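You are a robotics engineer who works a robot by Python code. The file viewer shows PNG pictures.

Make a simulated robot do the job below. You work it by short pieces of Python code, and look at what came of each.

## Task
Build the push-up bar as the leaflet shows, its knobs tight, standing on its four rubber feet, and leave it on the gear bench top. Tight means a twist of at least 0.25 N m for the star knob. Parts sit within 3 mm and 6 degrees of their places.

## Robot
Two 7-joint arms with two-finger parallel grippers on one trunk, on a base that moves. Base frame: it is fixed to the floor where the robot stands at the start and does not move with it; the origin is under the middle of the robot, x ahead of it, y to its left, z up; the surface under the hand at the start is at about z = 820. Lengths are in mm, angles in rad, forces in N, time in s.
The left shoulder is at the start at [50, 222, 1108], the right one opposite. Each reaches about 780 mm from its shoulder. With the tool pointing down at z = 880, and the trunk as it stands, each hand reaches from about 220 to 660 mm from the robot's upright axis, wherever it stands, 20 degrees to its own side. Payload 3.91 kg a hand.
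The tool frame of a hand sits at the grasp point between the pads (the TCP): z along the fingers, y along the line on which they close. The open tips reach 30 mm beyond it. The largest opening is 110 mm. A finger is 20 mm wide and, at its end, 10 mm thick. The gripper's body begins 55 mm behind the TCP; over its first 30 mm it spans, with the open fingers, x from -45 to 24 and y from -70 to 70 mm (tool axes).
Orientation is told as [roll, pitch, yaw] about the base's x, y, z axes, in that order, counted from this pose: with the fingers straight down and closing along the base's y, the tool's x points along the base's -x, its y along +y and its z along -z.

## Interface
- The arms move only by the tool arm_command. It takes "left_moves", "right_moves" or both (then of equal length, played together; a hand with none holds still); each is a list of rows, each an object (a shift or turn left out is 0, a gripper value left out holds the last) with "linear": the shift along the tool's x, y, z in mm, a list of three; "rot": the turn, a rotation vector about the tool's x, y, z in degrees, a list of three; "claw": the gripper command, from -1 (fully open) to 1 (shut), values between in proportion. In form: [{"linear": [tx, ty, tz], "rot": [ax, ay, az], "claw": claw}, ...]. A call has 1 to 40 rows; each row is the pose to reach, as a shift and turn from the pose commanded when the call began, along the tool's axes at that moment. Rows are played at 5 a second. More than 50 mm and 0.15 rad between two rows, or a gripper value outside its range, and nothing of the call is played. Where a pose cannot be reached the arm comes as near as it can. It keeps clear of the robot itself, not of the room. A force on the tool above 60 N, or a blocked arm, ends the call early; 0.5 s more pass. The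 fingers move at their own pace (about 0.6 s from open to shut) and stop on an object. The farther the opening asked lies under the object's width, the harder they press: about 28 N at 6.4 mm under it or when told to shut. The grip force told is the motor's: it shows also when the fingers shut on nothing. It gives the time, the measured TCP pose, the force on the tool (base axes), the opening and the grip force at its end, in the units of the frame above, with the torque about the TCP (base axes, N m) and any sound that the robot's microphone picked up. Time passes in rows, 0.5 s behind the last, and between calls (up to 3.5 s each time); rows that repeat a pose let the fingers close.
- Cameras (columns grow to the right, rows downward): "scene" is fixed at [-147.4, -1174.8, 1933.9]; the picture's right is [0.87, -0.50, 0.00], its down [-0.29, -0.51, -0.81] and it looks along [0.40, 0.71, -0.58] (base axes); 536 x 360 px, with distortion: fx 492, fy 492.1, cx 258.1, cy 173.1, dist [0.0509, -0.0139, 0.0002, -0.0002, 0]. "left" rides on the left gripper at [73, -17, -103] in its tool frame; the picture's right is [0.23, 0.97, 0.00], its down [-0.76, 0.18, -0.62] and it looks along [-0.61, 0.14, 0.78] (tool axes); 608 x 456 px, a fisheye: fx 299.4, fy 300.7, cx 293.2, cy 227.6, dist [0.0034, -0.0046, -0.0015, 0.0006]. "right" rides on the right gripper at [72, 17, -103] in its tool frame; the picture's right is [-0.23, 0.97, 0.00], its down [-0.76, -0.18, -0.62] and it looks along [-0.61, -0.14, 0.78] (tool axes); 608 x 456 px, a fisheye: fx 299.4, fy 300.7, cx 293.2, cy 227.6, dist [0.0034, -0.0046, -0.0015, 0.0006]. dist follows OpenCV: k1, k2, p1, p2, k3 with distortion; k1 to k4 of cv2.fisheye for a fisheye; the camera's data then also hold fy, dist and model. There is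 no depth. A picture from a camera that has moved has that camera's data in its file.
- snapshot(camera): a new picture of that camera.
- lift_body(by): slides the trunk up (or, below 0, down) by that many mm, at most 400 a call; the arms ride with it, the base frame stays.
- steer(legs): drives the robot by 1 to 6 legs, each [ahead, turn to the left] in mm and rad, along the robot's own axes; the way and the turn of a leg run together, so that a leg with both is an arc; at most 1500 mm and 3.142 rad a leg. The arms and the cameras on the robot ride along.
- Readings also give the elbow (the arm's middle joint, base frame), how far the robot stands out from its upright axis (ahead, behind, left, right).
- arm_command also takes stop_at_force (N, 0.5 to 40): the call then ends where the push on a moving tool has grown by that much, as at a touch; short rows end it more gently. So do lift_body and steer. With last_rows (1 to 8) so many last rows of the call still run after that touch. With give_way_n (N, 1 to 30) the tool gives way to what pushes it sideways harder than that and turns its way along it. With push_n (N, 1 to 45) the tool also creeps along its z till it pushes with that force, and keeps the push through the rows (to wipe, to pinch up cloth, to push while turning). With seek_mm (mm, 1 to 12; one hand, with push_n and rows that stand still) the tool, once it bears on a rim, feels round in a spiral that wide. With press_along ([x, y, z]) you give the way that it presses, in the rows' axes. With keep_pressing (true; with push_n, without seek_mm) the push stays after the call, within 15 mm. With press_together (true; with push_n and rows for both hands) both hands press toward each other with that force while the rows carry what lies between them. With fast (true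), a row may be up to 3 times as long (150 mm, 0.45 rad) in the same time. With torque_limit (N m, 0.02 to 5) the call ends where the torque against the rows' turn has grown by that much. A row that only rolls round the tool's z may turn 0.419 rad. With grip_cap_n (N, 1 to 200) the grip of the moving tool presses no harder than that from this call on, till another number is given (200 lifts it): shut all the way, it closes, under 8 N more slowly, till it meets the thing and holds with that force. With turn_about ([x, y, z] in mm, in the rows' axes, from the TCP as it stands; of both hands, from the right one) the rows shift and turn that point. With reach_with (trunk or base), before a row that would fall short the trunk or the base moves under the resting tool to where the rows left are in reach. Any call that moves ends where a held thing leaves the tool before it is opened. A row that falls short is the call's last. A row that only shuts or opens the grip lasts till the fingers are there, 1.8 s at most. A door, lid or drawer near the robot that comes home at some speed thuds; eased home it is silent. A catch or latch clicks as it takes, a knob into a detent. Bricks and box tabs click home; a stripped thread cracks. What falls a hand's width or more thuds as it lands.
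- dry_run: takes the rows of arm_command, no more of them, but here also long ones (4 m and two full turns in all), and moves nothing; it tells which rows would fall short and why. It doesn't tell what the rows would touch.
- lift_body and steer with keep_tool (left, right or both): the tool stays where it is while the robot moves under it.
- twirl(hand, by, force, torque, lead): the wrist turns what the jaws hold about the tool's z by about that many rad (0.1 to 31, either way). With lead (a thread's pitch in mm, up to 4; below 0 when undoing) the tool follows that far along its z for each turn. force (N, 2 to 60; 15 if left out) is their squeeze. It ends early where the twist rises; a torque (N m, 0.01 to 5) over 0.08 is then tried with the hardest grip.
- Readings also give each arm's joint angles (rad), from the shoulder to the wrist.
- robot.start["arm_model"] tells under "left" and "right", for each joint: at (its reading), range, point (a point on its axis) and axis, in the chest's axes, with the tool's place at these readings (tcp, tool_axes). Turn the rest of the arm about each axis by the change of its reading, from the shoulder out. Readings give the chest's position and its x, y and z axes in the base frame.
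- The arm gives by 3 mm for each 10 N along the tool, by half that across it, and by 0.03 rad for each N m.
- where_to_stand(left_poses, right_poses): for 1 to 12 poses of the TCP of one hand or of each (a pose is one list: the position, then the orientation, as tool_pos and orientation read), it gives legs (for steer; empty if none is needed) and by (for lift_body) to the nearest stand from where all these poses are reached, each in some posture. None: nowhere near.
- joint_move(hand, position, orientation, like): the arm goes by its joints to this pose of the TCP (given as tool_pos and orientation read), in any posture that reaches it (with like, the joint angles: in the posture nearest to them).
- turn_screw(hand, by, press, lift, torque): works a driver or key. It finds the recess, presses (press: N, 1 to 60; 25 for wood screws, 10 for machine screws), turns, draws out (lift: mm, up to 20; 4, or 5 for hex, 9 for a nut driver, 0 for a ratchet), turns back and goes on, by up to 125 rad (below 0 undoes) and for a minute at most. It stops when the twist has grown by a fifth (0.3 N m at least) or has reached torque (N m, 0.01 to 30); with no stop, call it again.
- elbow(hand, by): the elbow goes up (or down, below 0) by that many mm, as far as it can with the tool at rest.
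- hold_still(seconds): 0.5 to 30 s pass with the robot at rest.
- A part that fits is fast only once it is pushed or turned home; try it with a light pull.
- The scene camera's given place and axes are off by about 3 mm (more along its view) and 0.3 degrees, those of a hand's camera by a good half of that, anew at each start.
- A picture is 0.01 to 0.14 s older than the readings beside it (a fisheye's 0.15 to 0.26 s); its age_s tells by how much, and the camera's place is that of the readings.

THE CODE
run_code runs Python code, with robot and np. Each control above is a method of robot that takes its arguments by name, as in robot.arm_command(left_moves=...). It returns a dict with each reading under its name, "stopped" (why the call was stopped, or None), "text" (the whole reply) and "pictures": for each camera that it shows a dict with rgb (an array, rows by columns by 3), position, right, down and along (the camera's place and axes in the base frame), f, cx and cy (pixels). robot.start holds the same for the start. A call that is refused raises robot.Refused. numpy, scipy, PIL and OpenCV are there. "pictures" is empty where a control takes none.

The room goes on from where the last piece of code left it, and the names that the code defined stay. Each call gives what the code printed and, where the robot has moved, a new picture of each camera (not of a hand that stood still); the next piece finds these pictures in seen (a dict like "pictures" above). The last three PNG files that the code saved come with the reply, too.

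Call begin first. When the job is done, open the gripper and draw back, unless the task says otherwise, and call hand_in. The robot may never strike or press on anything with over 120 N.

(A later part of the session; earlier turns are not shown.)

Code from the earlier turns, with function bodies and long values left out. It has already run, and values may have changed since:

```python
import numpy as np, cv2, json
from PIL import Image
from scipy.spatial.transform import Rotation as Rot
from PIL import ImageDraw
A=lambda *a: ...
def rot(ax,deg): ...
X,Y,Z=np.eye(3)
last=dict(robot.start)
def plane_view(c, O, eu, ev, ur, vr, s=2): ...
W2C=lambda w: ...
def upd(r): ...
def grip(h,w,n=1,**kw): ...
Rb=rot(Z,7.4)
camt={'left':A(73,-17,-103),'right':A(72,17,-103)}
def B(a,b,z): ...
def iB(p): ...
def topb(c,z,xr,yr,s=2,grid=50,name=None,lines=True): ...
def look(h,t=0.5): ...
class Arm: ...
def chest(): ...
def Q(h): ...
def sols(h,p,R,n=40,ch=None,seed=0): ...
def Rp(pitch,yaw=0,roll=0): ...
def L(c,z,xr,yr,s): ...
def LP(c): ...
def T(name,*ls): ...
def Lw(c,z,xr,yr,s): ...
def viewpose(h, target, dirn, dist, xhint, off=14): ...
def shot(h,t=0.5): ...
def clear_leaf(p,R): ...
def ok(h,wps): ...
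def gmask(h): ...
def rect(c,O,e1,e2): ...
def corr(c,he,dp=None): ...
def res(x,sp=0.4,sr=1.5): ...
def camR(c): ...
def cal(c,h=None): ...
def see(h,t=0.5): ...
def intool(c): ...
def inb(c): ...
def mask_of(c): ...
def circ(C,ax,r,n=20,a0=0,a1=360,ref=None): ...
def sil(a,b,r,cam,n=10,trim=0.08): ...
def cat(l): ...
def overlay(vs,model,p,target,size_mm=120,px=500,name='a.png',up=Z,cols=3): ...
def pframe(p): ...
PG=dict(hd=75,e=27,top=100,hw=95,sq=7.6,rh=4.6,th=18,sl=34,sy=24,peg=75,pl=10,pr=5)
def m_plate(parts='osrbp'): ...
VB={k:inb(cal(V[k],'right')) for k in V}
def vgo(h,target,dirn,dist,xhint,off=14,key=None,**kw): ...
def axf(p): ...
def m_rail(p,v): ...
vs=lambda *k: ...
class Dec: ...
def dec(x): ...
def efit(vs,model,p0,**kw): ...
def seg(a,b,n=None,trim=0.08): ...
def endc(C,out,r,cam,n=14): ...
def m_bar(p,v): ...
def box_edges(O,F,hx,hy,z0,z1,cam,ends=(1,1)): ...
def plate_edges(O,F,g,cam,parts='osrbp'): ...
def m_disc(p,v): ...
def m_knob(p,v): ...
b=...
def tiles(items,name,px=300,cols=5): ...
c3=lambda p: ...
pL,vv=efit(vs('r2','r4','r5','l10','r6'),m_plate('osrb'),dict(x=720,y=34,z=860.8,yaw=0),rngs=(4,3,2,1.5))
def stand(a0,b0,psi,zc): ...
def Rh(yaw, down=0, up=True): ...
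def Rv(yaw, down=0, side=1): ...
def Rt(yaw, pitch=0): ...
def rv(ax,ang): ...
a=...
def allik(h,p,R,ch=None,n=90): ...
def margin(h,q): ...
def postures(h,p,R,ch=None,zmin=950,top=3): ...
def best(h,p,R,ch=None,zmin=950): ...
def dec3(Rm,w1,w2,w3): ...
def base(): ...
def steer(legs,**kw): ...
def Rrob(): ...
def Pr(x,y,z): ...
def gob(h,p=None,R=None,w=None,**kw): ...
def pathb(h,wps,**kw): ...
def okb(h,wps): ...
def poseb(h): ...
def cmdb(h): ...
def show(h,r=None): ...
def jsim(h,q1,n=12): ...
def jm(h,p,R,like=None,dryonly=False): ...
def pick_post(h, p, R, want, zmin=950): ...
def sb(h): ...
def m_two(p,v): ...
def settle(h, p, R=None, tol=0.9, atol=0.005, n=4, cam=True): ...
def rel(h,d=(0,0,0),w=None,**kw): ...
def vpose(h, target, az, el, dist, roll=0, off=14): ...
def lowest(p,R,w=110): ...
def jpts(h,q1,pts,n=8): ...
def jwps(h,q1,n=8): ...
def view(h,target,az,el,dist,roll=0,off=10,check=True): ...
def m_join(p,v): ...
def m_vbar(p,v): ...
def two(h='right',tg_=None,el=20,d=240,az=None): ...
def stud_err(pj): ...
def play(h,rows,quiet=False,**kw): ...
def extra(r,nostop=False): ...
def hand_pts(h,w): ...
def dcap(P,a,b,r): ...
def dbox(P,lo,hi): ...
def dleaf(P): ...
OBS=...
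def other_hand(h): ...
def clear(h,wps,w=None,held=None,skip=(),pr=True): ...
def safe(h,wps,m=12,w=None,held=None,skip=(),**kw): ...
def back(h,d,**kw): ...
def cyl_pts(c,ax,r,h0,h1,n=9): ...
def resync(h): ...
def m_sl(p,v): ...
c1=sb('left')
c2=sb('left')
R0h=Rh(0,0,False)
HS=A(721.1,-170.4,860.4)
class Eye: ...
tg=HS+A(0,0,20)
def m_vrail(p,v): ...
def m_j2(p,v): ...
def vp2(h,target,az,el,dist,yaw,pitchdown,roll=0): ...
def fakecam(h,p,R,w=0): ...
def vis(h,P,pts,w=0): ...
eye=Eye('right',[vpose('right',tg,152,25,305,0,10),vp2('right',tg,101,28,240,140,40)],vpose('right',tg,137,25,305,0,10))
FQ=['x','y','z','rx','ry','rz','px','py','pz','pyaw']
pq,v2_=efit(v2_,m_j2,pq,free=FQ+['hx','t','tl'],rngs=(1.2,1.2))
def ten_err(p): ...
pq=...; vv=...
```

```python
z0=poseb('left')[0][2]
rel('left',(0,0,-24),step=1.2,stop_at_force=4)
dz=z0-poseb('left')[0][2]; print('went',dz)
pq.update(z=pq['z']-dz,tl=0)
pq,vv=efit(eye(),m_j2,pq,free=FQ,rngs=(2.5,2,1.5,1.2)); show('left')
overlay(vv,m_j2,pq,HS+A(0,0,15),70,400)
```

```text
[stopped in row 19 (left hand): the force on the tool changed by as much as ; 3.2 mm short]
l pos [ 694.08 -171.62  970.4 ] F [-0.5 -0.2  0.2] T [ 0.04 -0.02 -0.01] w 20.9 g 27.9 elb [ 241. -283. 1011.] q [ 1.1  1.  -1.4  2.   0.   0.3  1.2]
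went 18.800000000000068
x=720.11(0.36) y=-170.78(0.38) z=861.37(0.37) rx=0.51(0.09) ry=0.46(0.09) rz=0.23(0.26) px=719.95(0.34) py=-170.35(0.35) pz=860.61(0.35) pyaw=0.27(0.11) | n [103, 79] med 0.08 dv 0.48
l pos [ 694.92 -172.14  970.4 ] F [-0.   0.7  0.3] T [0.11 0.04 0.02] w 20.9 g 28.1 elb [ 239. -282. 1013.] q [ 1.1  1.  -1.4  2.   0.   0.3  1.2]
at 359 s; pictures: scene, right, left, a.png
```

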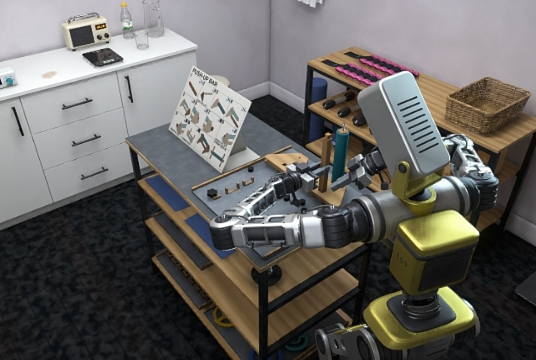

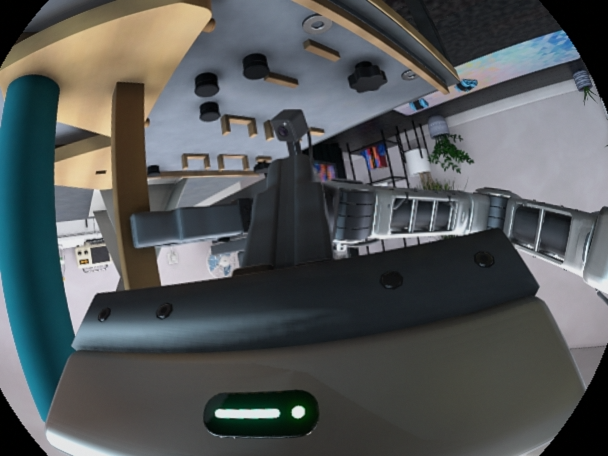

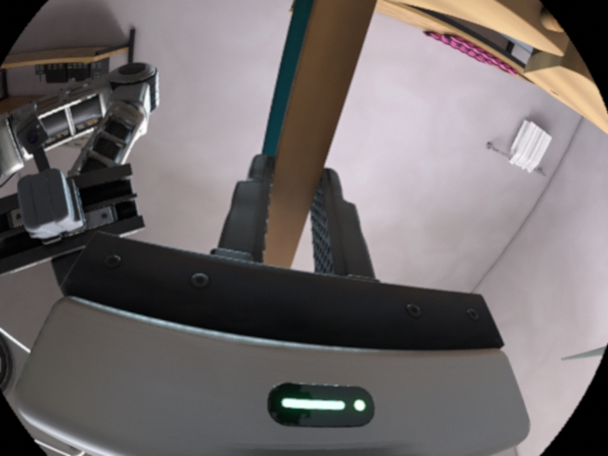

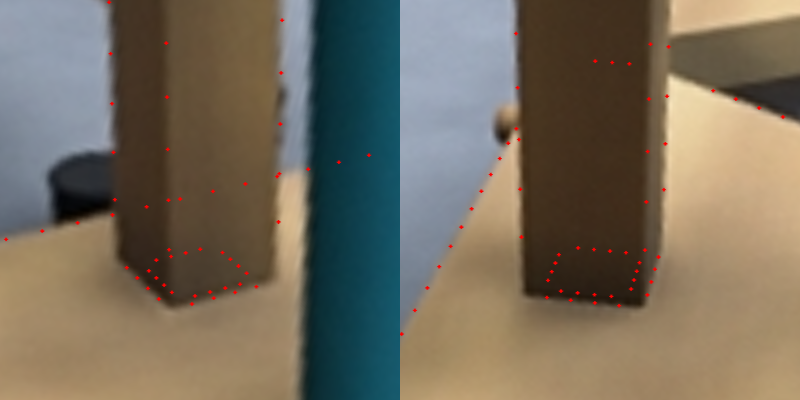

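```python
rel('left',(0,0,-6),step=0.8,stop_at_force=12)
upd(robot.hold_still(seconds=0.6)); print(last['left_mean force'])
p0_=poseb('left')[0]
rel('left',(0,0,970.4+7-cmdb('left')[0][2]+2),step=1,stop_at_force=6)
upd(robot.hold_still(seconds=1)); print(last['left_mean force'])
c=sb('right'); overlay([c],m_j2,pq,HS+A(0,0,10),110,450)
```

```text
l pos [ 693.24 -171.11  969.2 ] F [-1.   0.4  8.2] T [ 0.04 -0.1   0.03] w 20.9 g 27.8 elb [ 240. -284. 1012.] q [ 1.1  1.  -1.4  2.   0.   0.4  1.2]
[-0.92, 0.1, 8.09]
l pos [ 693.53 -171.96  978.6 ] F [ 0.3  0.1 -0.5] T [0.01 0.01 0.02] w 20.9 g 27.8 elb [ 240. -280. 1018.] q [ 1.1  1.  -1.4  2.   0.   0.3  1.2]
[0.18, -0.21, -0.72]
at 367 s; pictures: scene, left, a.png
```

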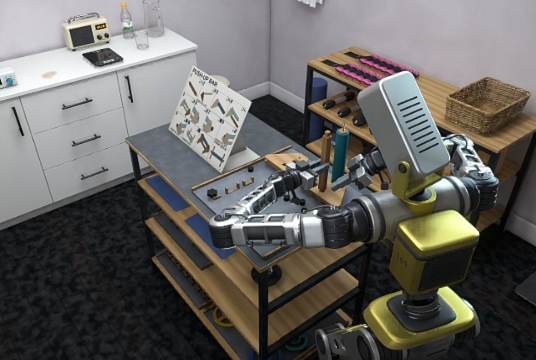

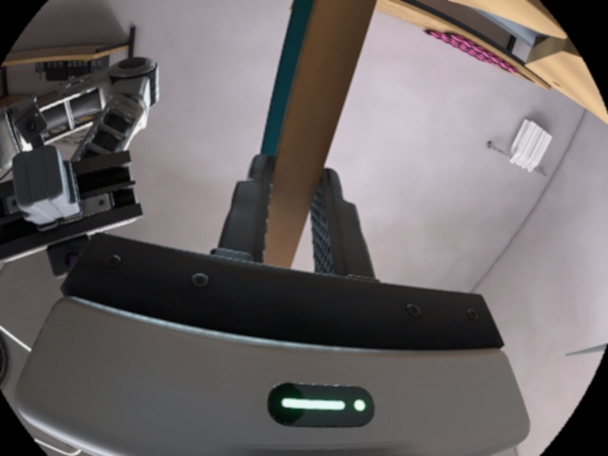

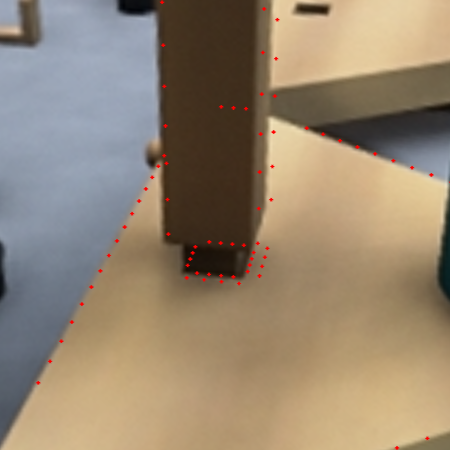

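```python
rel('left',(0,0,-12),step=1.2,stop_at_force=4)
eye(); 
grip('left',26); grip('left',44); back('left',50,step=10)
OBS['rail']=lambda P:dcap(P,(720.3,-170.5,870),(720.3,-170.5,1085),15)
grip('left',110)
c=see('left'); g=intool(c)
im=Image.fromarray(plane_view(g,[10,-90,40],Y,-Z,(0,180),(0,110),6)); d=ImageDraw.Draw(im,'RGBA')
for y in range(-80,81,10): d.line([((y+90)*6,0),((y+90)*6,660)],fill=(255,255,0,70)); d.text(((y+90)*6+2,0),str(y),fill=(255,0,0))
for z in range(-60,41,10): d.line([(0,(40-z)*6),(1080,(40-z)*6)],fill=(255,255,0,70)); d.text((2,(40-z)*6),str(z),fill=(255,0,0))
im.save('a.png')
pq.update(tl=0); pq,vv=efit(eye(),m_j2,pq,free=FQ,rngs=(2.5,2,1.5,1.2))
```

```text
[stopped in row 10 (left hand): the force on the tool changed by as much as ; 2.7 mm short]
l pos [ 695.1  -172.26  970.  ] F [-0.5 -0.4  0.1] T [ 0.01 -0.03  0.02] w 20.9 g 28.0 elb [ 239. -283. 1008.] q [ 1.1  1.  -1.4  2.   0.   0.4  1.2]
l pos [ 695.09 -172.36  970.  ] F [-0.7  0.2 -0.4] T [ 0.    0.   -0.01] w 26.3 g 0.1 elb [ 242. -283. 1012.] q [ 1.1  1.  -1.4  2.   0.   0.3  1.2]
l pos [ 695.09 -172.36  970.  ] F [ 0.4 -1.  -0.4] T [0.   0.02 0.  ] w 44.4 g 0.0 elb [ 242. -283. 1012.] q [ 1.1  1.  -1.4  2.   0.   0.3  1.2]
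l pos [ 643.29 -172.89  971.1 ] F [ 0.1 -0.5  0.2] T [-0.01  0.02 -0.01] w 44.4 g 0.2 elb [ 207. -312. 1022.] q [ 1.1  1.2 -1.4  2.   0.1  0.5  1.2]
l pos [ 643.49 -172.92  971.1 ] F [-0.  -0.2 -1.3] T [-0.02  0.01  0.  ] w 110.1 g 0.0 elb [ 207. -312. 1022.] q [ 1.1  1.2 -1.4  2.   0.1  0.5  1.2]
x=719.73(0.36) y=-170.38(0.38) z=860.73(0.37) rx=0.00(0.10) ry=0.02(0.09) rz=0.10(0.28) px=719.63(0.34) py=-170.64(0.35) pz=860.22(0.35) pyaw=0.38(0.11) | n [98, 79] med 0.07 dv 0.31
at 380 s; pictures: scene, left, a.png
```

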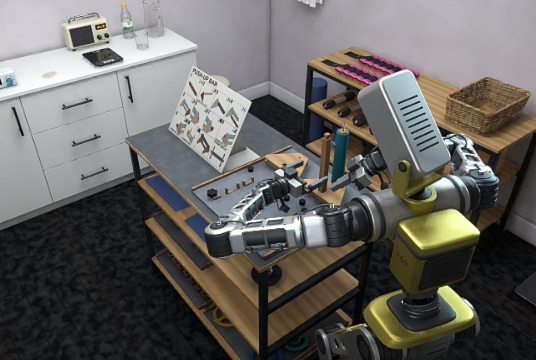

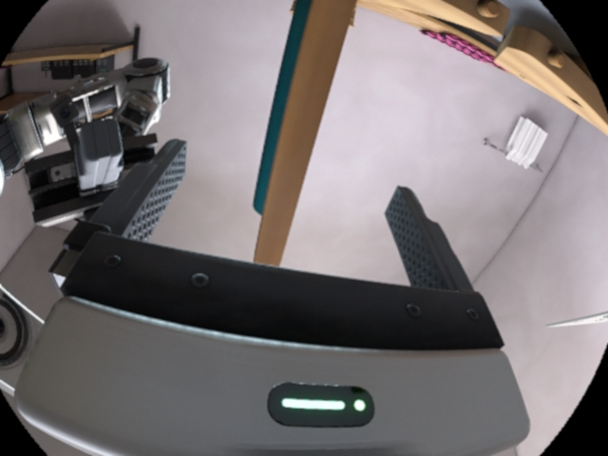

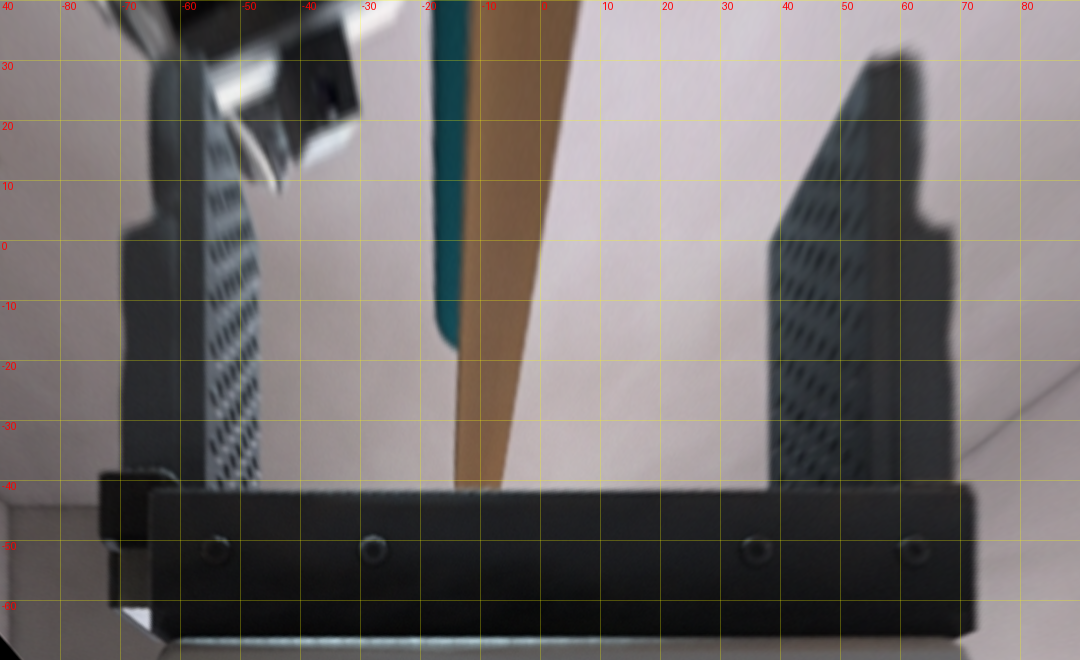

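```python
safe('right',[vpose('right',tg,137,25,305,0,10),((980,-300,1060),Rh(150,35,False))])
safe('left',[((600,-160,1040),R0h),((650,20,1010),Rt(10,25))])
c1=sb('left')
safe('left',[((560,-10,1010),Rt(10,0))]); c2=sb('left')
pL,vv=efit([c1,c2,VB['r5']],m_plate('osrb'),pL,free=['x','y','z','yaw'],rngs=(3,2,1.5))
def m_box(p,v):
    return box_edges(A(p['x'],p['y'],0),np.eye(3),p['hx'],p['hy'],829,p['z'],v['position'],(0,2))
a=topb(dict(c2,**{k:Rb@c2[k] for k in('position','right','down','along')}),853,(490,720),(-130,150),3,20)
b=topb(dict(c1,**{k:Rb@c1[k] for k in('position','right','down','along')}),828.5,(600,830),(-130,150),3,20)
Image.fromarray(np.hstack([np.array(a),np.array(b)])).save('a.png')
```

```text
clear {'bar': 40, 'rail': 56, 'other': 11}
Traceback (most recent call last):
  File "code68", line 2, in <module>
    safe('right',[vpose('right',tg,137,25,305,0,10),((980,-300,1060),Rh(150,35,False))])
    ~~~~^^^^^^^^^^^^^^^^^^^^^^^^^^^^^^^^^^^^^^^^^^^^^^^^^^^^^^^^^^^^^^^^^^^^^^^^^^^^^^^^
  File "code48", line 45, in safe
    if c<m: raise RuntimeError('too close')
            ^^^^^^^^^^^^^^^^^^^^^^^^^^^^^^^
RuntimeError: too close
at 380 s; pictures: none, as the robot has not moved
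```

```python
safe('right',[vpose('right',tg,137,25,305,0,10),((980,-300,1060),Rh(150,35,False))],m=8)
safe('left',[((600,-160,1040),R0h),((650,20,1010),Rt(10,25))])
c1=sb('left')
safe('left',[((560,-10,1010),Rt(10,0))]); c2=sb('left')
pL,vv=efit([c1,c2,VB['r5']],m_plate('osrb'),pL,free=['x','y','z','yaw'],rngs=(3,2,1.5))
def tw(c): return dict(c,**{k:Rb@c[k] for k in('position','right','down','along')})
a=topb(tw(c2),853,(490,720),(-130,150),3,20)
b=topb(tw(c1),828.5,(600,830),(-130,150),3,20)
Image.fromarray(np.hstack([np.array(a),np.array(b)])).save('a.png')
```

```text
clear {'bar': 40, 'rail': 56, 'other': 11}
r pos [ 983.89 -300.52 1056.9 ] F [-0.6 -0.3  0.5] T [ 0.04  0.   -0.03] w 0.0 g 19.2 elb [1151. -652. 1073.] q [ 1.2  1.4 -0.9  1.9  2.3 -1.2 -0.9]
  clear {'bench': 50, 'rail': 52}
l pos [ 648.69   19.31 1010.4 ] F [-0.4 -0.7  0. ] T [-0.02  0.01 -0.02] w 110.1 g 0.0 elb [ 391. -218. 1165.] q [ 1.9  0.5 -1.9  1.  -1.   1.3  2.5]
  clear {}
l pos [ 558.53  -11.83 1012.3 ] F [-1.4  1.3  0. ] T [-0.   -0.03  0.  ] w 110.1 g 0.0 elb [ 371. -232. 1203.] q [ 2.1  0.5 -2.1  1.1 -1.1  1.5  2.5]
x=719.65(0.29) y=35.55(0.27) z=859.95(0.31) yaw=0.07(0.06) | n [100, 51, 100] med 0.12 dv 0.87
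at 389 s; pictures: scene, right, left, a.png
```

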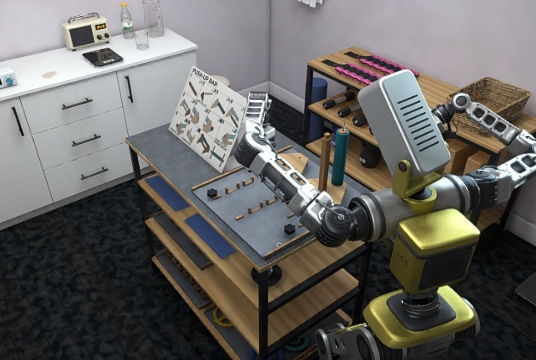

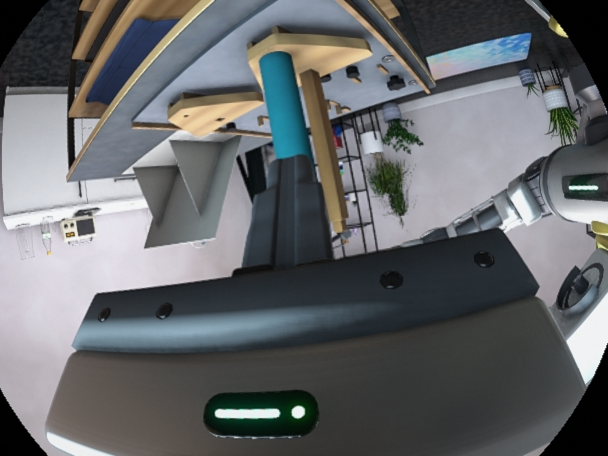

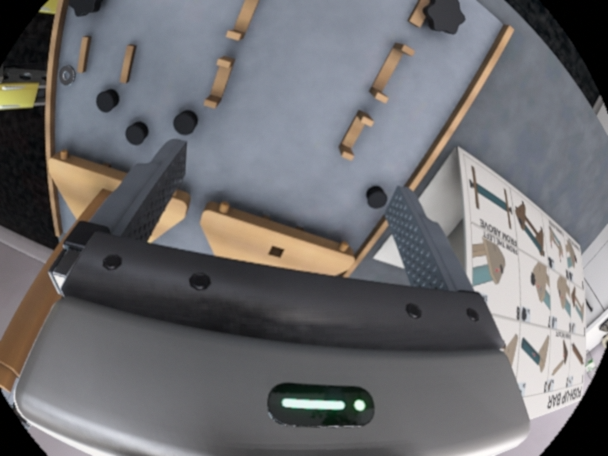

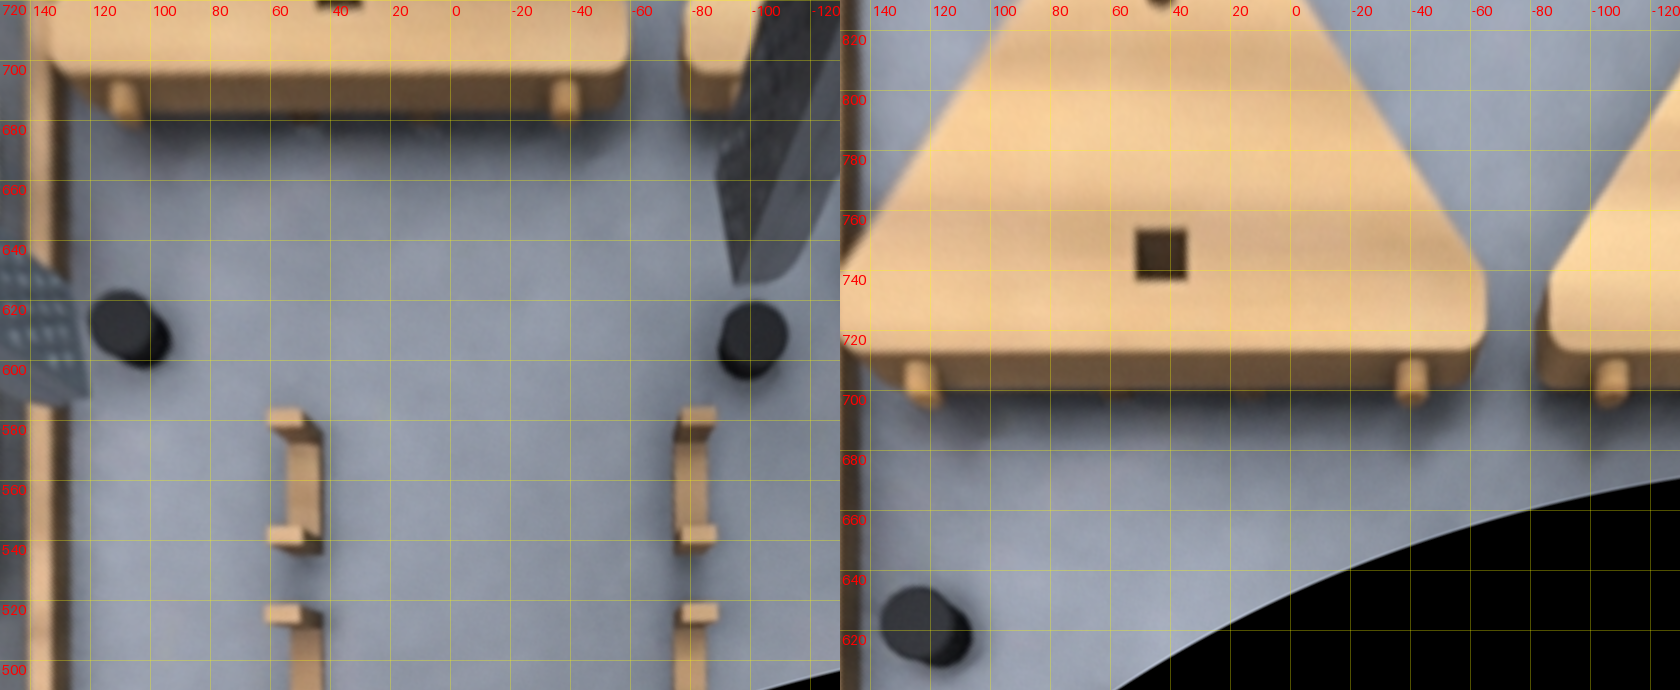

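```python
def boxes(L_): return lambda P:np.min([dbox(P,lo,hi) for lo,hi in L_],0)
OBS['cradles']=boxes([((538,49,828),(585,61,854)),((538,-89,828),(585,-77,854)),((460,49,828),(519,61,859)),((460,-89,828),(519,-77,859))])
OBS['feet']=boxes([((a_-12,b_-12,828),(a_+12,b_+12,844)) for a_,b_ in((613,-103),(642,-155),(613,-197),(616,117))])
OBS['knobL']=lambda P:dbox(P,(393,55,828),(432,94,854))
def hand_pts(h,w):
    P=[]
    for s_ in(-1,1):
        for z,t in((30,10),(15,10),(3,14),(-12,14),(-30,14),(-50,15)):
            for x in(-10,10):
                for dy in(0,t): P.append((x,s_*(w/2+dy),z))
    for z in(-55,-70,-85,-100,-115,-135):
        for x in(-45,-28,-10,7,24):
            for y in np.linspace(-70,70,7): P.append((x,y,z))
    cy=camt[h][1]
    for x in(40,60,80,100):
        for y in(-20,20):
            for z in(-88,-110,-135): P.append((x,cy+y,z))
    for z in(-150,-170,-190,-230):
        for t in np.arange(8)*np.pi/4: P.append((48*np.cos(t),48*np.sin(t),z))
    return np.array(P,float)
Rk=Rv(15,8,1); dk=rot(Z,15)@X
def tcp_from_tip(tip,R,w=110): return np.array(tip,float)-30*R[:,2]+w/2*R[:,1]
tipF=A(712,37.5,840); pk0=tcp_from_tip(tipF-dk*40+A(0,0,12),Rk)
print(pk0,best('left',pk0,Rk)); 
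clear('left',[(pk0+A(0,0,70),Rk),(pk0,Rk),(tcp_from_tip(tipF,Rk),Rk)],skip=('plateL',))
safe('left',[(pk0+A(0,0,70),Rk),(pk0,Rk)],m=8)
c=sb('left')
overlay([c],m_plate('osrbp'),pL,[692,36,850],200,700)
```

```text
[652.06  21.44 910.64] [m1.20 q1 1.1 q5 -0.2 q6 0.6 q7 -0.1 ez996] [m0.40 q1 1.6 q5 -2.5 q6 -0.7 q7 2.5 ez1075] [m0.19 q1 1.7 q5 2.4 q6 1.7 q7 -0.7 ez1109]
  clear {'bench': 1, 'leaf': 69, 'plateR': 61, 'cradles': 18, 'feet': 41}
  clear {'bench': 13, 'plateL': 6, 'cradles': 18, 'feet': 50}
Traceback (most recent call last):
  File "code70", line 27, in <module>
    safe('left',[(pk0+A(0,0,70),Rk),(pk0,Rk)],m=8)
    ~~~~^^^^^^^^^^^^^^^^^^^^^^^^^^^^^^^^^^^^^^^^^^
  File "code48", line 45, in safe
    if c<m: raise RuntimeError('too close')
            ^^^^^^^^^^^^^^^^^^^^^^^^^^^^^^^
RuntimeError: too close
at 389 s; pictures: none, as the robot has not moved
```

```python
safe('left',[(pk0+A(0,0,70),Rk),(pk0,Rk)],m=5,step=15)
c=settle('left',pk0,Rk)
overlay([c],m_plate('osrbp'),pL,[692,36,850],200,700)
```

```text
clear {'bench': 13, 'plateL': 6, 'cradles': 18, 'feet': 50}
l pos [651.59  22.26 912.3 ] F [-0.6 -0.5  0. ] T [-0.01 -0.02  0.01] w 110.1 g 0.0 elb [ 306. -267.  960.] q [ 0.9  0.8 -1.   1.2 -0.6  0.6  0.1]
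  settle left 3 err [ 0.31  0.45 -0.12] mrad [-2.4  1.2  2.5]
at 397 s; pictures: scene, left, a.png
```

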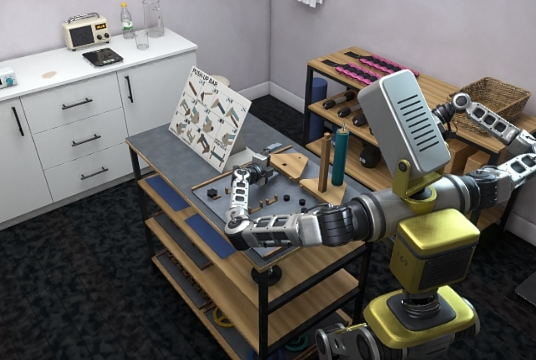

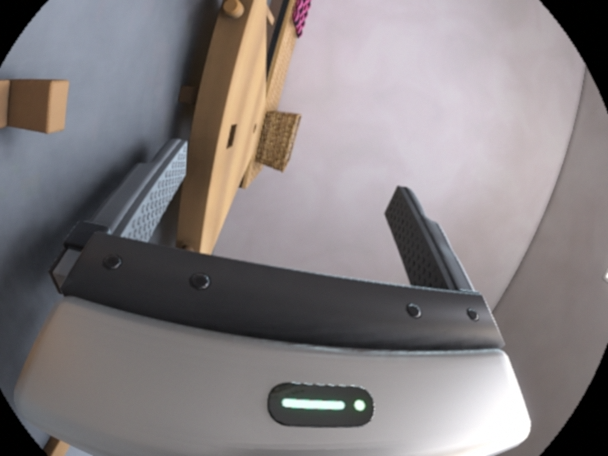

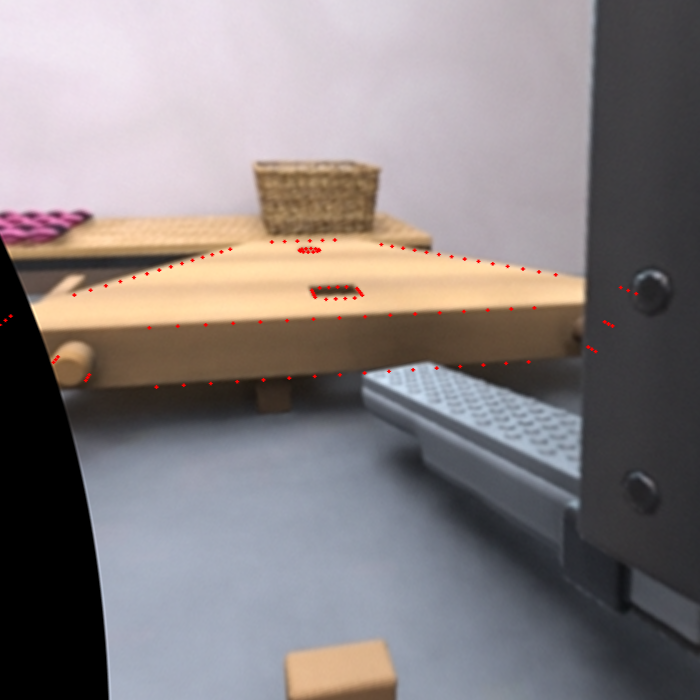

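```python
def tipnow(h='left'):
    c=sb(h); p,R=c['T']; w=last[h+'_grip_width']; return p+30*R[:,2]-w/2*R[:,1]*np.sign(R[2,1]),c
rel('left',(0,0,-16),step=1.2,stop_at_force=3)
t_,c=tipnow(); print('tip pad',t_,last['left_mean force'])
rel('left',(0,0,1.2),quiet=True); t_,c=tipnow(); print('tip pad',t_,last['left_mean force'])
rel('left',dk*15,step=2,stop_at_force=2.5); t_,c=tipnow(); print('tip pad',t_,last['left_mean force'])
overlay([c],m_plate('osrbp'),pL,[692,36,845],120,600)
```

```text
[stopped in row 14 (left hand): the force on the tool changed by as much as ; 5.4 mm short]
l pos [652.2   22.28 898.8 ] F [0.7 0.6 0.9] T [-0.02 -0.02  0.  ] w 109.7 g 0.0 elb [ 312. -263.  953.] q [ 0.9  0.7 -1.   1.2 -0.6  0.7  0.1]
tip pad [672.53  27.44 840.86] [0.55, 0.36, 1.03]
tip pad [673.07  27.74 839.93] [-0.18, 0.26, -0.16]
l pos [666.5   25.97 900.3 ] F [-1.  -0.3  0.1] T [ 0.01 -0.01  0.01] w 110.3 g 0.0 elb [ 323. -258.  954.] q [ 0.9  0.7 -1.   1.2 -0.6  0.7  0.1]
tip pad [688.02  31.11 841.1 ] [-0.09, 0.27, -0.13]
at 405 s; pictures: scene, left, a.png
```

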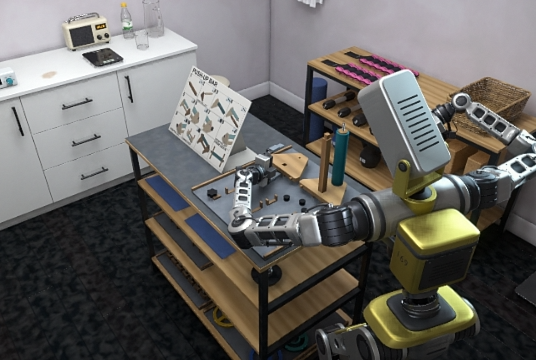

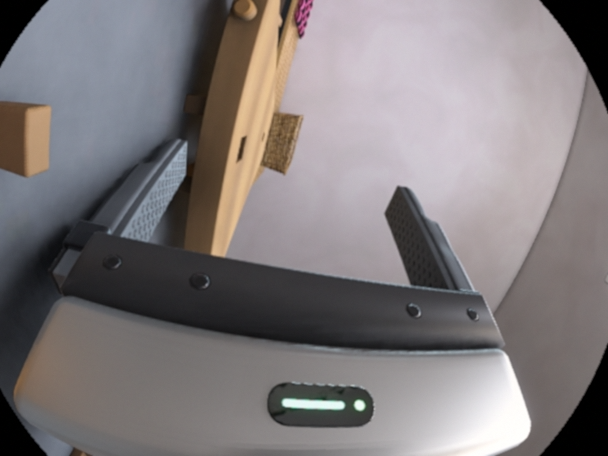

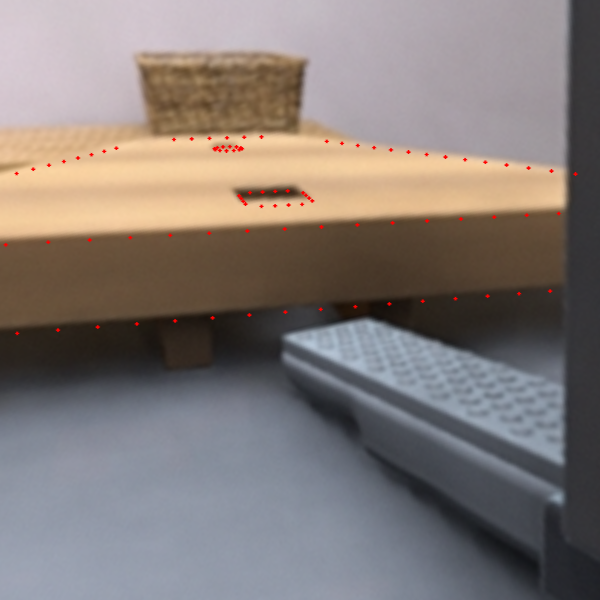

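```python
rel('left',dk*18+A(0,0,-0.5),step=2,stop_at_force=2.5); t_,c=tipnow(); print('tip pad',t_,last['left_mean force'])
p1,_=efit([c],m_plate('osb'),pL,free=['x','y','z'],rngs=(3,2,1.5),shift=0)
rel('left',dk*6,step=1.5,stop_at_force=2.5); t_,c=tipnow(); print('tip pad',t_,last['left_mean force'])
p2,_=efit([c],m_plate('osb'),pL,free=['x','y','z'],rngs=(3,2,1.5),shift=0)
overlay([c],m_plate('osrbp'),p2,[692,36,845],120,600)
```

```text
l pos [684.2   29.52 898.2 ] F [-0.1 -0.5  0.7] T [-0.04  0.06  0.03] w 109.6 g 0.0 elb [ 337. -257.  953.] q [ 1.   0.6 -1.   1.1 -0.7  0.6  0.1]
tip pad [704.66  35.   840.13] [-0.94, -0.31, 2.0]
x=720.25(0.31) y=36.45(0.14) z=860.57(0.09) | n [68] med 0.13 dv 0.0
l pos [687.67  31.39 898.8 ] F [ 0.6 -0.5  0.9] T [-0.02  0.02 -0.01] w 109.9 g 0.0 elb [ 342. -252.  950.] q [ 1.   0.6 -1.   1.1 -0.7  0.6  0.1]
tip pad [709.08  36.42 839.85] [0.09, 0.2, 0.6]
x=719.61(0.30) y=36.57(0.14) z=860.16(0.09) | n [66] med 0.14 dv 0.0
at 409 s; pictures: scene, left, a.png
```

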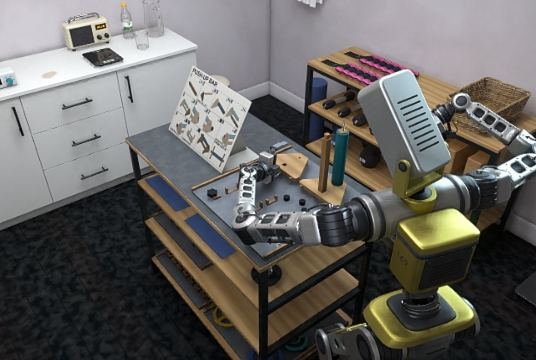

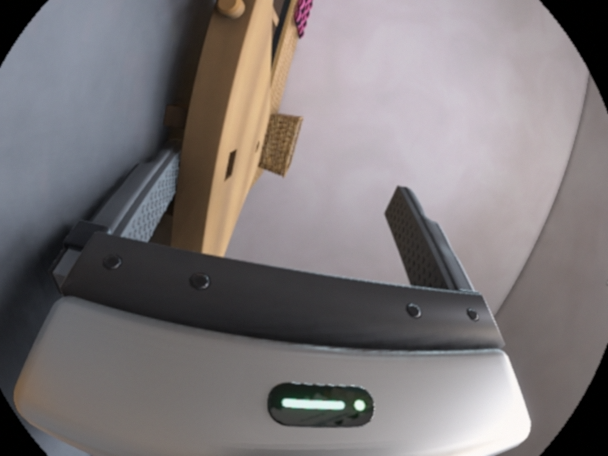

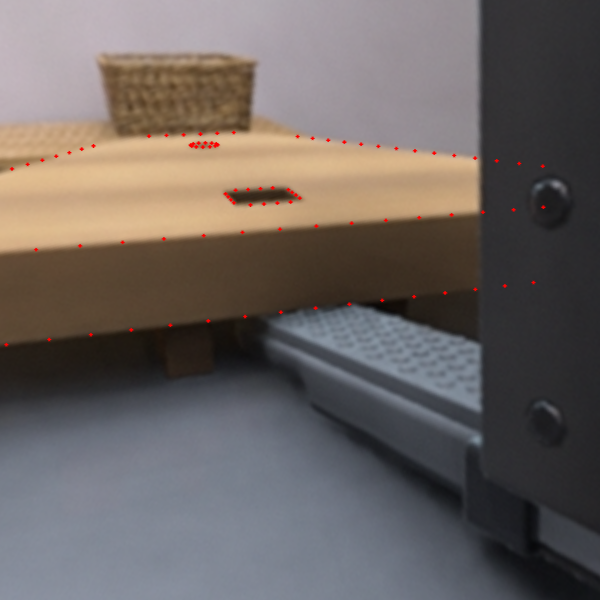

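```python
rel('left',dk*5+A(0,0,0.3),step=1.5,stop_at_force=2.5); t_,c=tipnow(); print('tip pad',t_)
piv=A(820,t_[1],843.3); pc0,Rc0=cmdb('left'); off_=pc0-c['T'][0]; print('cmd-meas',off_)
tipU=A(t_[0],t_[1],843.3); TT=17
def hook(s_):
    Rg=rot(Y,TT*s_); Rend=rot(Y,TT)@Rv(15,0,1)
    R=Rk@Rot.from_rotvec(Rot.from_matrix(Rk.T@Rend).as_rotvec()*s_).as_matrix()
    w=110+(17.5-110)*s_; tip=piv+Rg@(tipU-piv)-Z*3.0*(1-s_)
    return tcp_from_tip(tip,R,w),R,w
for s_ in(0,.25,.5,.75,1):
    p,R,w=hook(s_); P=p+hand_pts('left',w)@R.T; print(p,round(w),'bench %.1f cradles %.1f'%(OBS['bench'](P).min(),OBS['cradles'](P).min()))
def hookrows(ss): return [(B(*(hook(s_)[0]+off_*(1-s_))),Rb@hook(s_)[1],W2C(hook(s_)[2])) for s_ in ss]
play('left',hookrows(np.linspace(0.05,0.5,10)))
c=sb('left'); print(last['left_mean force'])
p3,_=efit([c],m_plate('osb'),dict(x=piv[0]+(rot(Y,8.5)@A(-100.3,0,17))[0],y=36,z=piv[2]+(rot(Y,8.5)@A(-100.3,0,17))[2],yaw=0,ty=8.5,tx=0),rngs=(5,3,2,1.5),shift=0)
overlay([c],m_plate('osrbp'),p3,[692,36,865],160,600)
```

```text
l pos [694.51  32.82 899.3 ] F [ 0.2 -0.5 -0.9] T [-0.02  0.02 -0.02] w 110.0 g 0.0 elb [ 348. -251.  953.] q [ 1.   0.6 -1.   1.1 -0.7  0.6  0.1]
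tip pad [715.08  37.78 840.46]
cmd-meas [1.9  1.61 0.69]
[693.78  32.07 898.94] 110 bench 2.2 cradles 21.6
[694.43  31.26 896.84] 87 bench 8.7 cradles 20.9
[694.76  30.65 894.78] 64 bench 8.3 cradles 20.1
[694.79  30.23 892.77] 41 bench 8.1 cradles 19.3
[694.51  30.02 890.82] 18 bench 8.0 cradles 18.4
l pos [694.51  32.02 894.7 ] F [ 0.1 -0.2 -1.4] T [-0.01 -0.04  0.  ] w 63.7 g 0.5 elb [ 341. -247.  964.] q [ 1.   0.6 -1.1  1.1 -0.7  0.6  0.1]
[-0.24, -0.08, -0.68]
x=728.62(0.68) y=41.39(0.98) z=873.55(0.15) yaw=-0.31(0.83) ty=8.29(0.05) tx=-0.14(0.17) | n [56] med 0.14 dv 0.0
at 414 s; pictures: scene, left, a.png
```

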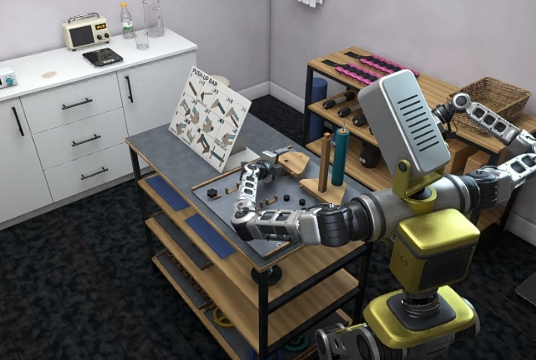

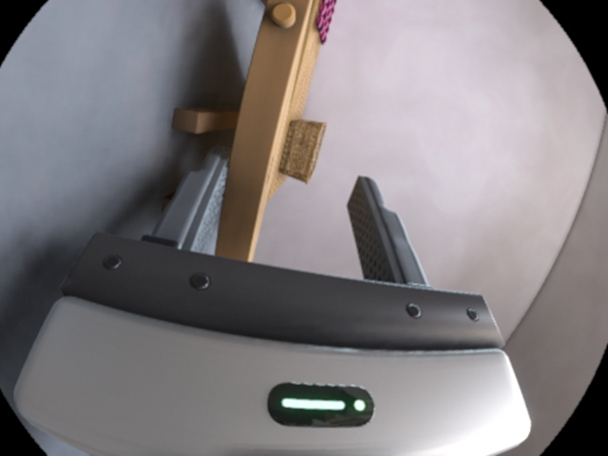

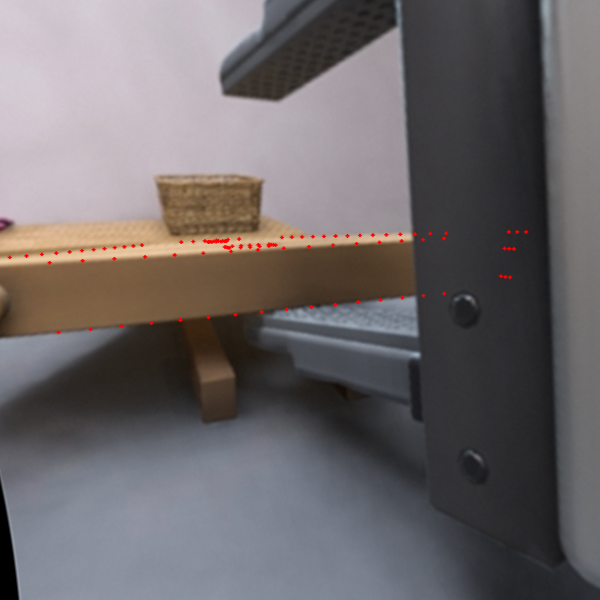

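```python
play('left',hookrows(np.linspace(0.55,0.95,9)))
p,R,w=hook(1.0); play('left',[(B(*p),Rb@R,W2C(17)),(B(*p),Rb@R,1.0),(B(*p),Rb@R,1.0)])
c=sb('left'); Tg=c['T']; print(last['left_mean force'])
Fp=rot(Y,TT); Op=piv+Fp@A(-100.3,0,17); Op[1]=36.2
PinL=(Tg[1].T@(Op-Tg[0]),Tg[1].T@Fp); print(PinL[0])
rel('left',(0,0,25),step=4,stop_at_force=8)
gob('left',(690,25,990),Rv(15,0,1),step=10,astep=0.05)
upd(robot.hold_still(seconds=1)); print(last['left_mean force'],last['left_torque'])
```

```text
l pos [692.4   29.77 890.3 ] F [-0.1  0.6 -0.4] T [-0.02  0.    0.01] w 21.9 g 0.9 elb [ 338. -246.  975.] q [ 1.1  0.7 -1.2  1.2 -0.8  0.6  0.2]
l pos [692.63  29.94 890.5 ] F [0.7 0.8 0.3] T [ 0.01 -0.1   0.01] w 17.8 g 28.2 elb [ 336. -243.  977.] q [ 1.1  0.7 -1.2  1.2 -0.8  0.6  0.2]
[-0.09, 0.16, 0.06]
[-1.92  9.02 35.36]
l pos [693.09  28.87 913.3 ] F [-0.4 -0.6 -2.1] T [-0.01  0.12  0.02] w 17.8 g 28.2 elb [ 332. -238.  989.] q [ 1.1  0.7 -1.2  1.2 -0.8  0.6  0.3]
l pos [687.89  24.51 991.2 ] F [-0.1  0.6 -1.8] T [-0.03  0.13  0.04] w 17.8 g 27.9 elb [ 325. -247.  974.] q [ 1.   0.7 -0.9  1.3 -0.6  0.6  0.2]
[0.12, 0.07, -1.78] [-0.02, 0.11, 0.01]
at 422 s; pictures: scene, left
```

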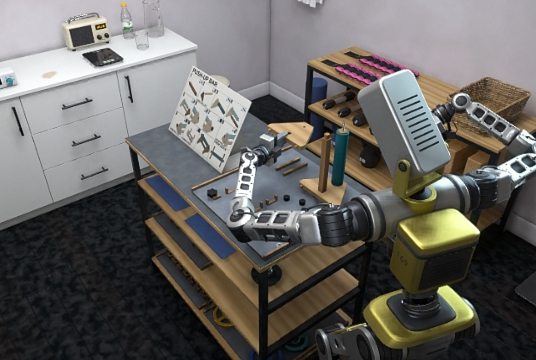

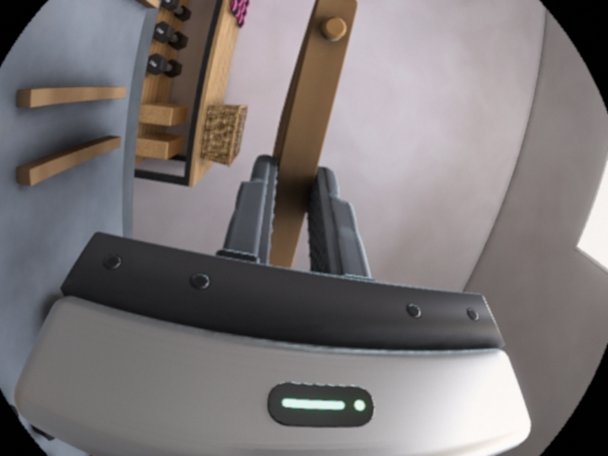

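```python
OBS.pop('plateL'); OBS['railsL']=boxes([((694,9,828),(821,18,844)),((694,53,828),(821,62,844))])
def plate_pts():
    P=[]
    for x in np.linspace(-28,101,8):
        hw=min(95,23.8+(101.1-x)*0.659)
        for y in np.linspace(-hw,hw,9): P+= [(x,y,0),(x,y,-18)]
    return np.array(P+[(-38,74,-9),(-38,-74,-9)],float)
PLL=PinL[0]+plate_pts()@PinL[1].T
RL15=Rv(15,0,1)
safe('left',[((680,20,1170),RL15),((690,-120,1170),RL15)],held=PLL,step=18)
pl_,Rl_=poseb('left'); Op=pl_+Rl_@PinL[0]; print(Op)
Rg=Rv(150,0,-1); gt=A(28,-25,-9)-30*Rg[:,2]
for P in(Op+gt,A(720,-170.5,1098)+gt): print(best('right',P,Rg),best('right',P,Rv(150,0,1)))
OBS['held']=lambda P:dbox(P,Op+A(-38,-95,-18),Op+A(101,95,0))
for az,el in((170,30),(125,30)):
    P=vpose('right',Op+A(30,0,0),az,el,290,0,12); print(P[0],best('right',*P)); clear('right',[P]); print(okb('right',[P]))
```

```text
clear {'leaf': 54, 'bar': 49, 'rail': 58}
l pos [ 690.39 -122.34 1169.9 ] F [-0.3  0.  -2.3] T [-0.01  0.08  0.07] w 17.8 g 27.9 elb [ 240. -276. 1127.] q [ 1.8  1.1 -1.6  2.  -1.   0.1  1.2]
[ 725.09 -115.11 1178.81]
[m0.76 q1 1.9 q5 0.2 q6 0.4 q7 0.0 ez1162] [m0.76 q1 1.1 q5 -1.4 q6 0.9 q7 1.1 ez969] [m0.76 q1 1.1 q5 1.8 q6 -0.9 q7 -2.0 ez978] [m0.76 q1 1.1 q5 -1.3 q6 0.8 q7 -2.0 ez988] [m0.76 q1 1.1 q5 1.8 q6 -0.9 q7 1.1 ez978] [m0.44 q1 2.2 q5 -2.3 q6 -0.5 q7 -0.4 ez1217]
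[m0.48 q1 1.6 q5 0.1 q6 0.3 q7 -0.1 ez1093] [m0.48 q1 1.1 q5 2.2 q6 -0.4 q7 -2.3 ez1011] [m0.48 q1 2.0 q5 -2.3 q6 -0.4 q7 2.4 ez1159] [m0.48 q1 2.0 q5 0.9 q6 0.4 q7 2.4 ez1159] [m0.48 q1 0.9 q5 -1.3 q6 0.6 q7 -2.1 ez952] [m0.48 q1 1.2 q5 2.3 q6 -0.4 q7 0.7 ez1027]
[ 882.55 -120.32 1308.39] NONE
  clear {'held': 66}
   dry: right hand would fall short: row 3 (row 3: joint 6 at its end (1 is at the shoulder); short by 41.0 mm and 0.035 rad; the last pose is in reach with the trunk moved by 100.0 mm; with reach_with the robot looks for a place from which the rows are in reach)
False
[ 841.53 -208.92 1308.39] [m0.65 q1 2.3 q5 2.1 q6 -1.3 q7 0.1 ez1262] [m0.14 q1 2.8 q5 -0.4 q6 1.0 q7 2.9 ez1339] [m0.06 q1 1.9 q5 -1.6 q6 1.8 q7 -2.9 ez1187]
  clear {'held': 50}
True
at 426 s; pictures: scene, left
```

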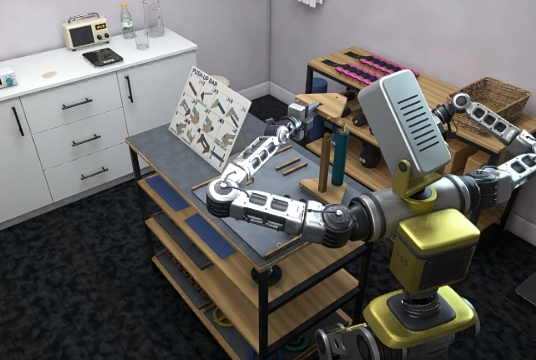

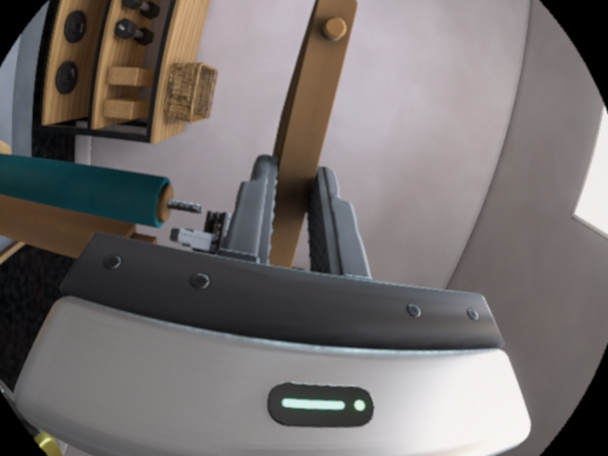

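```python
Pg=Op+gt
P1=(Pg-Rg[:,2]*70+A(0,0,85),Rv(150,25,-1)); P2=(Pg-Rg[:,2]*110+A(0,0,-50),Rv(150,-10,-1))
print(vis('right',P1,[Op,Op+A(76,0,0),Op+A(0,90,0),Op+A(0,-90,0)],50),vis('right',P2,[Op,Op+A(76,0,0)],50))
grip('right',50)
safe('right',[(P1[0]+A(50,-30,0),P1[1]),P1]); c1=sb('right')
safe('right',[(P1[0]+A(50,-30,-30),P1[1]),P2]); c2=sb('right')
PG['th']=17.6
pp_=dict(x=Op[0],y=Op[1],z=Op[2],yaw=0,ty=0,tx=0)
pp_,vv=efit([c1,c2],m_plate('osrb'),pp_,rngs=(6,4,3,2,1.5))
pp_,vv=efit(vv,m_plate('osrb'),dict(pp_,th=17.6),rngs=(1.5,1.2))
overlay(vv,m_plate('osrb'),pp_,Op+A(35,0,-9),230,600)
```

```text
[61, 54, 16, 0] [75, 74]
r pos [ 984.56 -299.2  1056.7 ] F [ 1.1 -1.5  0.3] T [ 0.01 -0.   -0.01] w 49.9 g 0.0 elb [1147. -651. 1073.] q [ 1.2  1.4 -0.9  1.9  2.3 -1.2 -0.9]
  clear {'held': 31}
r pos [ 842.57 -188.29 1252.9 ] F [ 0.1 -0.5  1.2] T [0.   0.   0.01] w 49.9 g 0.1 elb [1081. -451. 1117.] q [ 1.7  0.6 -0.8  1.5  2.  -1.3 -1.9]
  clear {'bar': 35, 'held': 21}
r pos [ 878.06 -212.36 1118.4 ] F [-0.5  0.1 -0.2] T [0.02 0.03 0.01] w 49.9 g 0.1 elb [1094. -549.  936.] q [ 0.7  0.8 -0.4  1.9  2.3 -0.8 -2.5]
x=732.27(0.35) y=-114.49(0.33) z=1178.64(0.33) yaw=0.75(0.08) ty=0.51(0.05) tx=0.16(0.06) | n [88, 102] med 0.14 dv 0.41
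x=732.34(0.36) y=-114.56(0.34) z=1178.57(0.33) yaw=0.77(0.08) ty=0.48(0.05) tx=0.19(0.06) th=17.34(0.09) | n [88, 100] med 0.17 dv 0.14
at 434 s; pictures: scene, right, a.png
```

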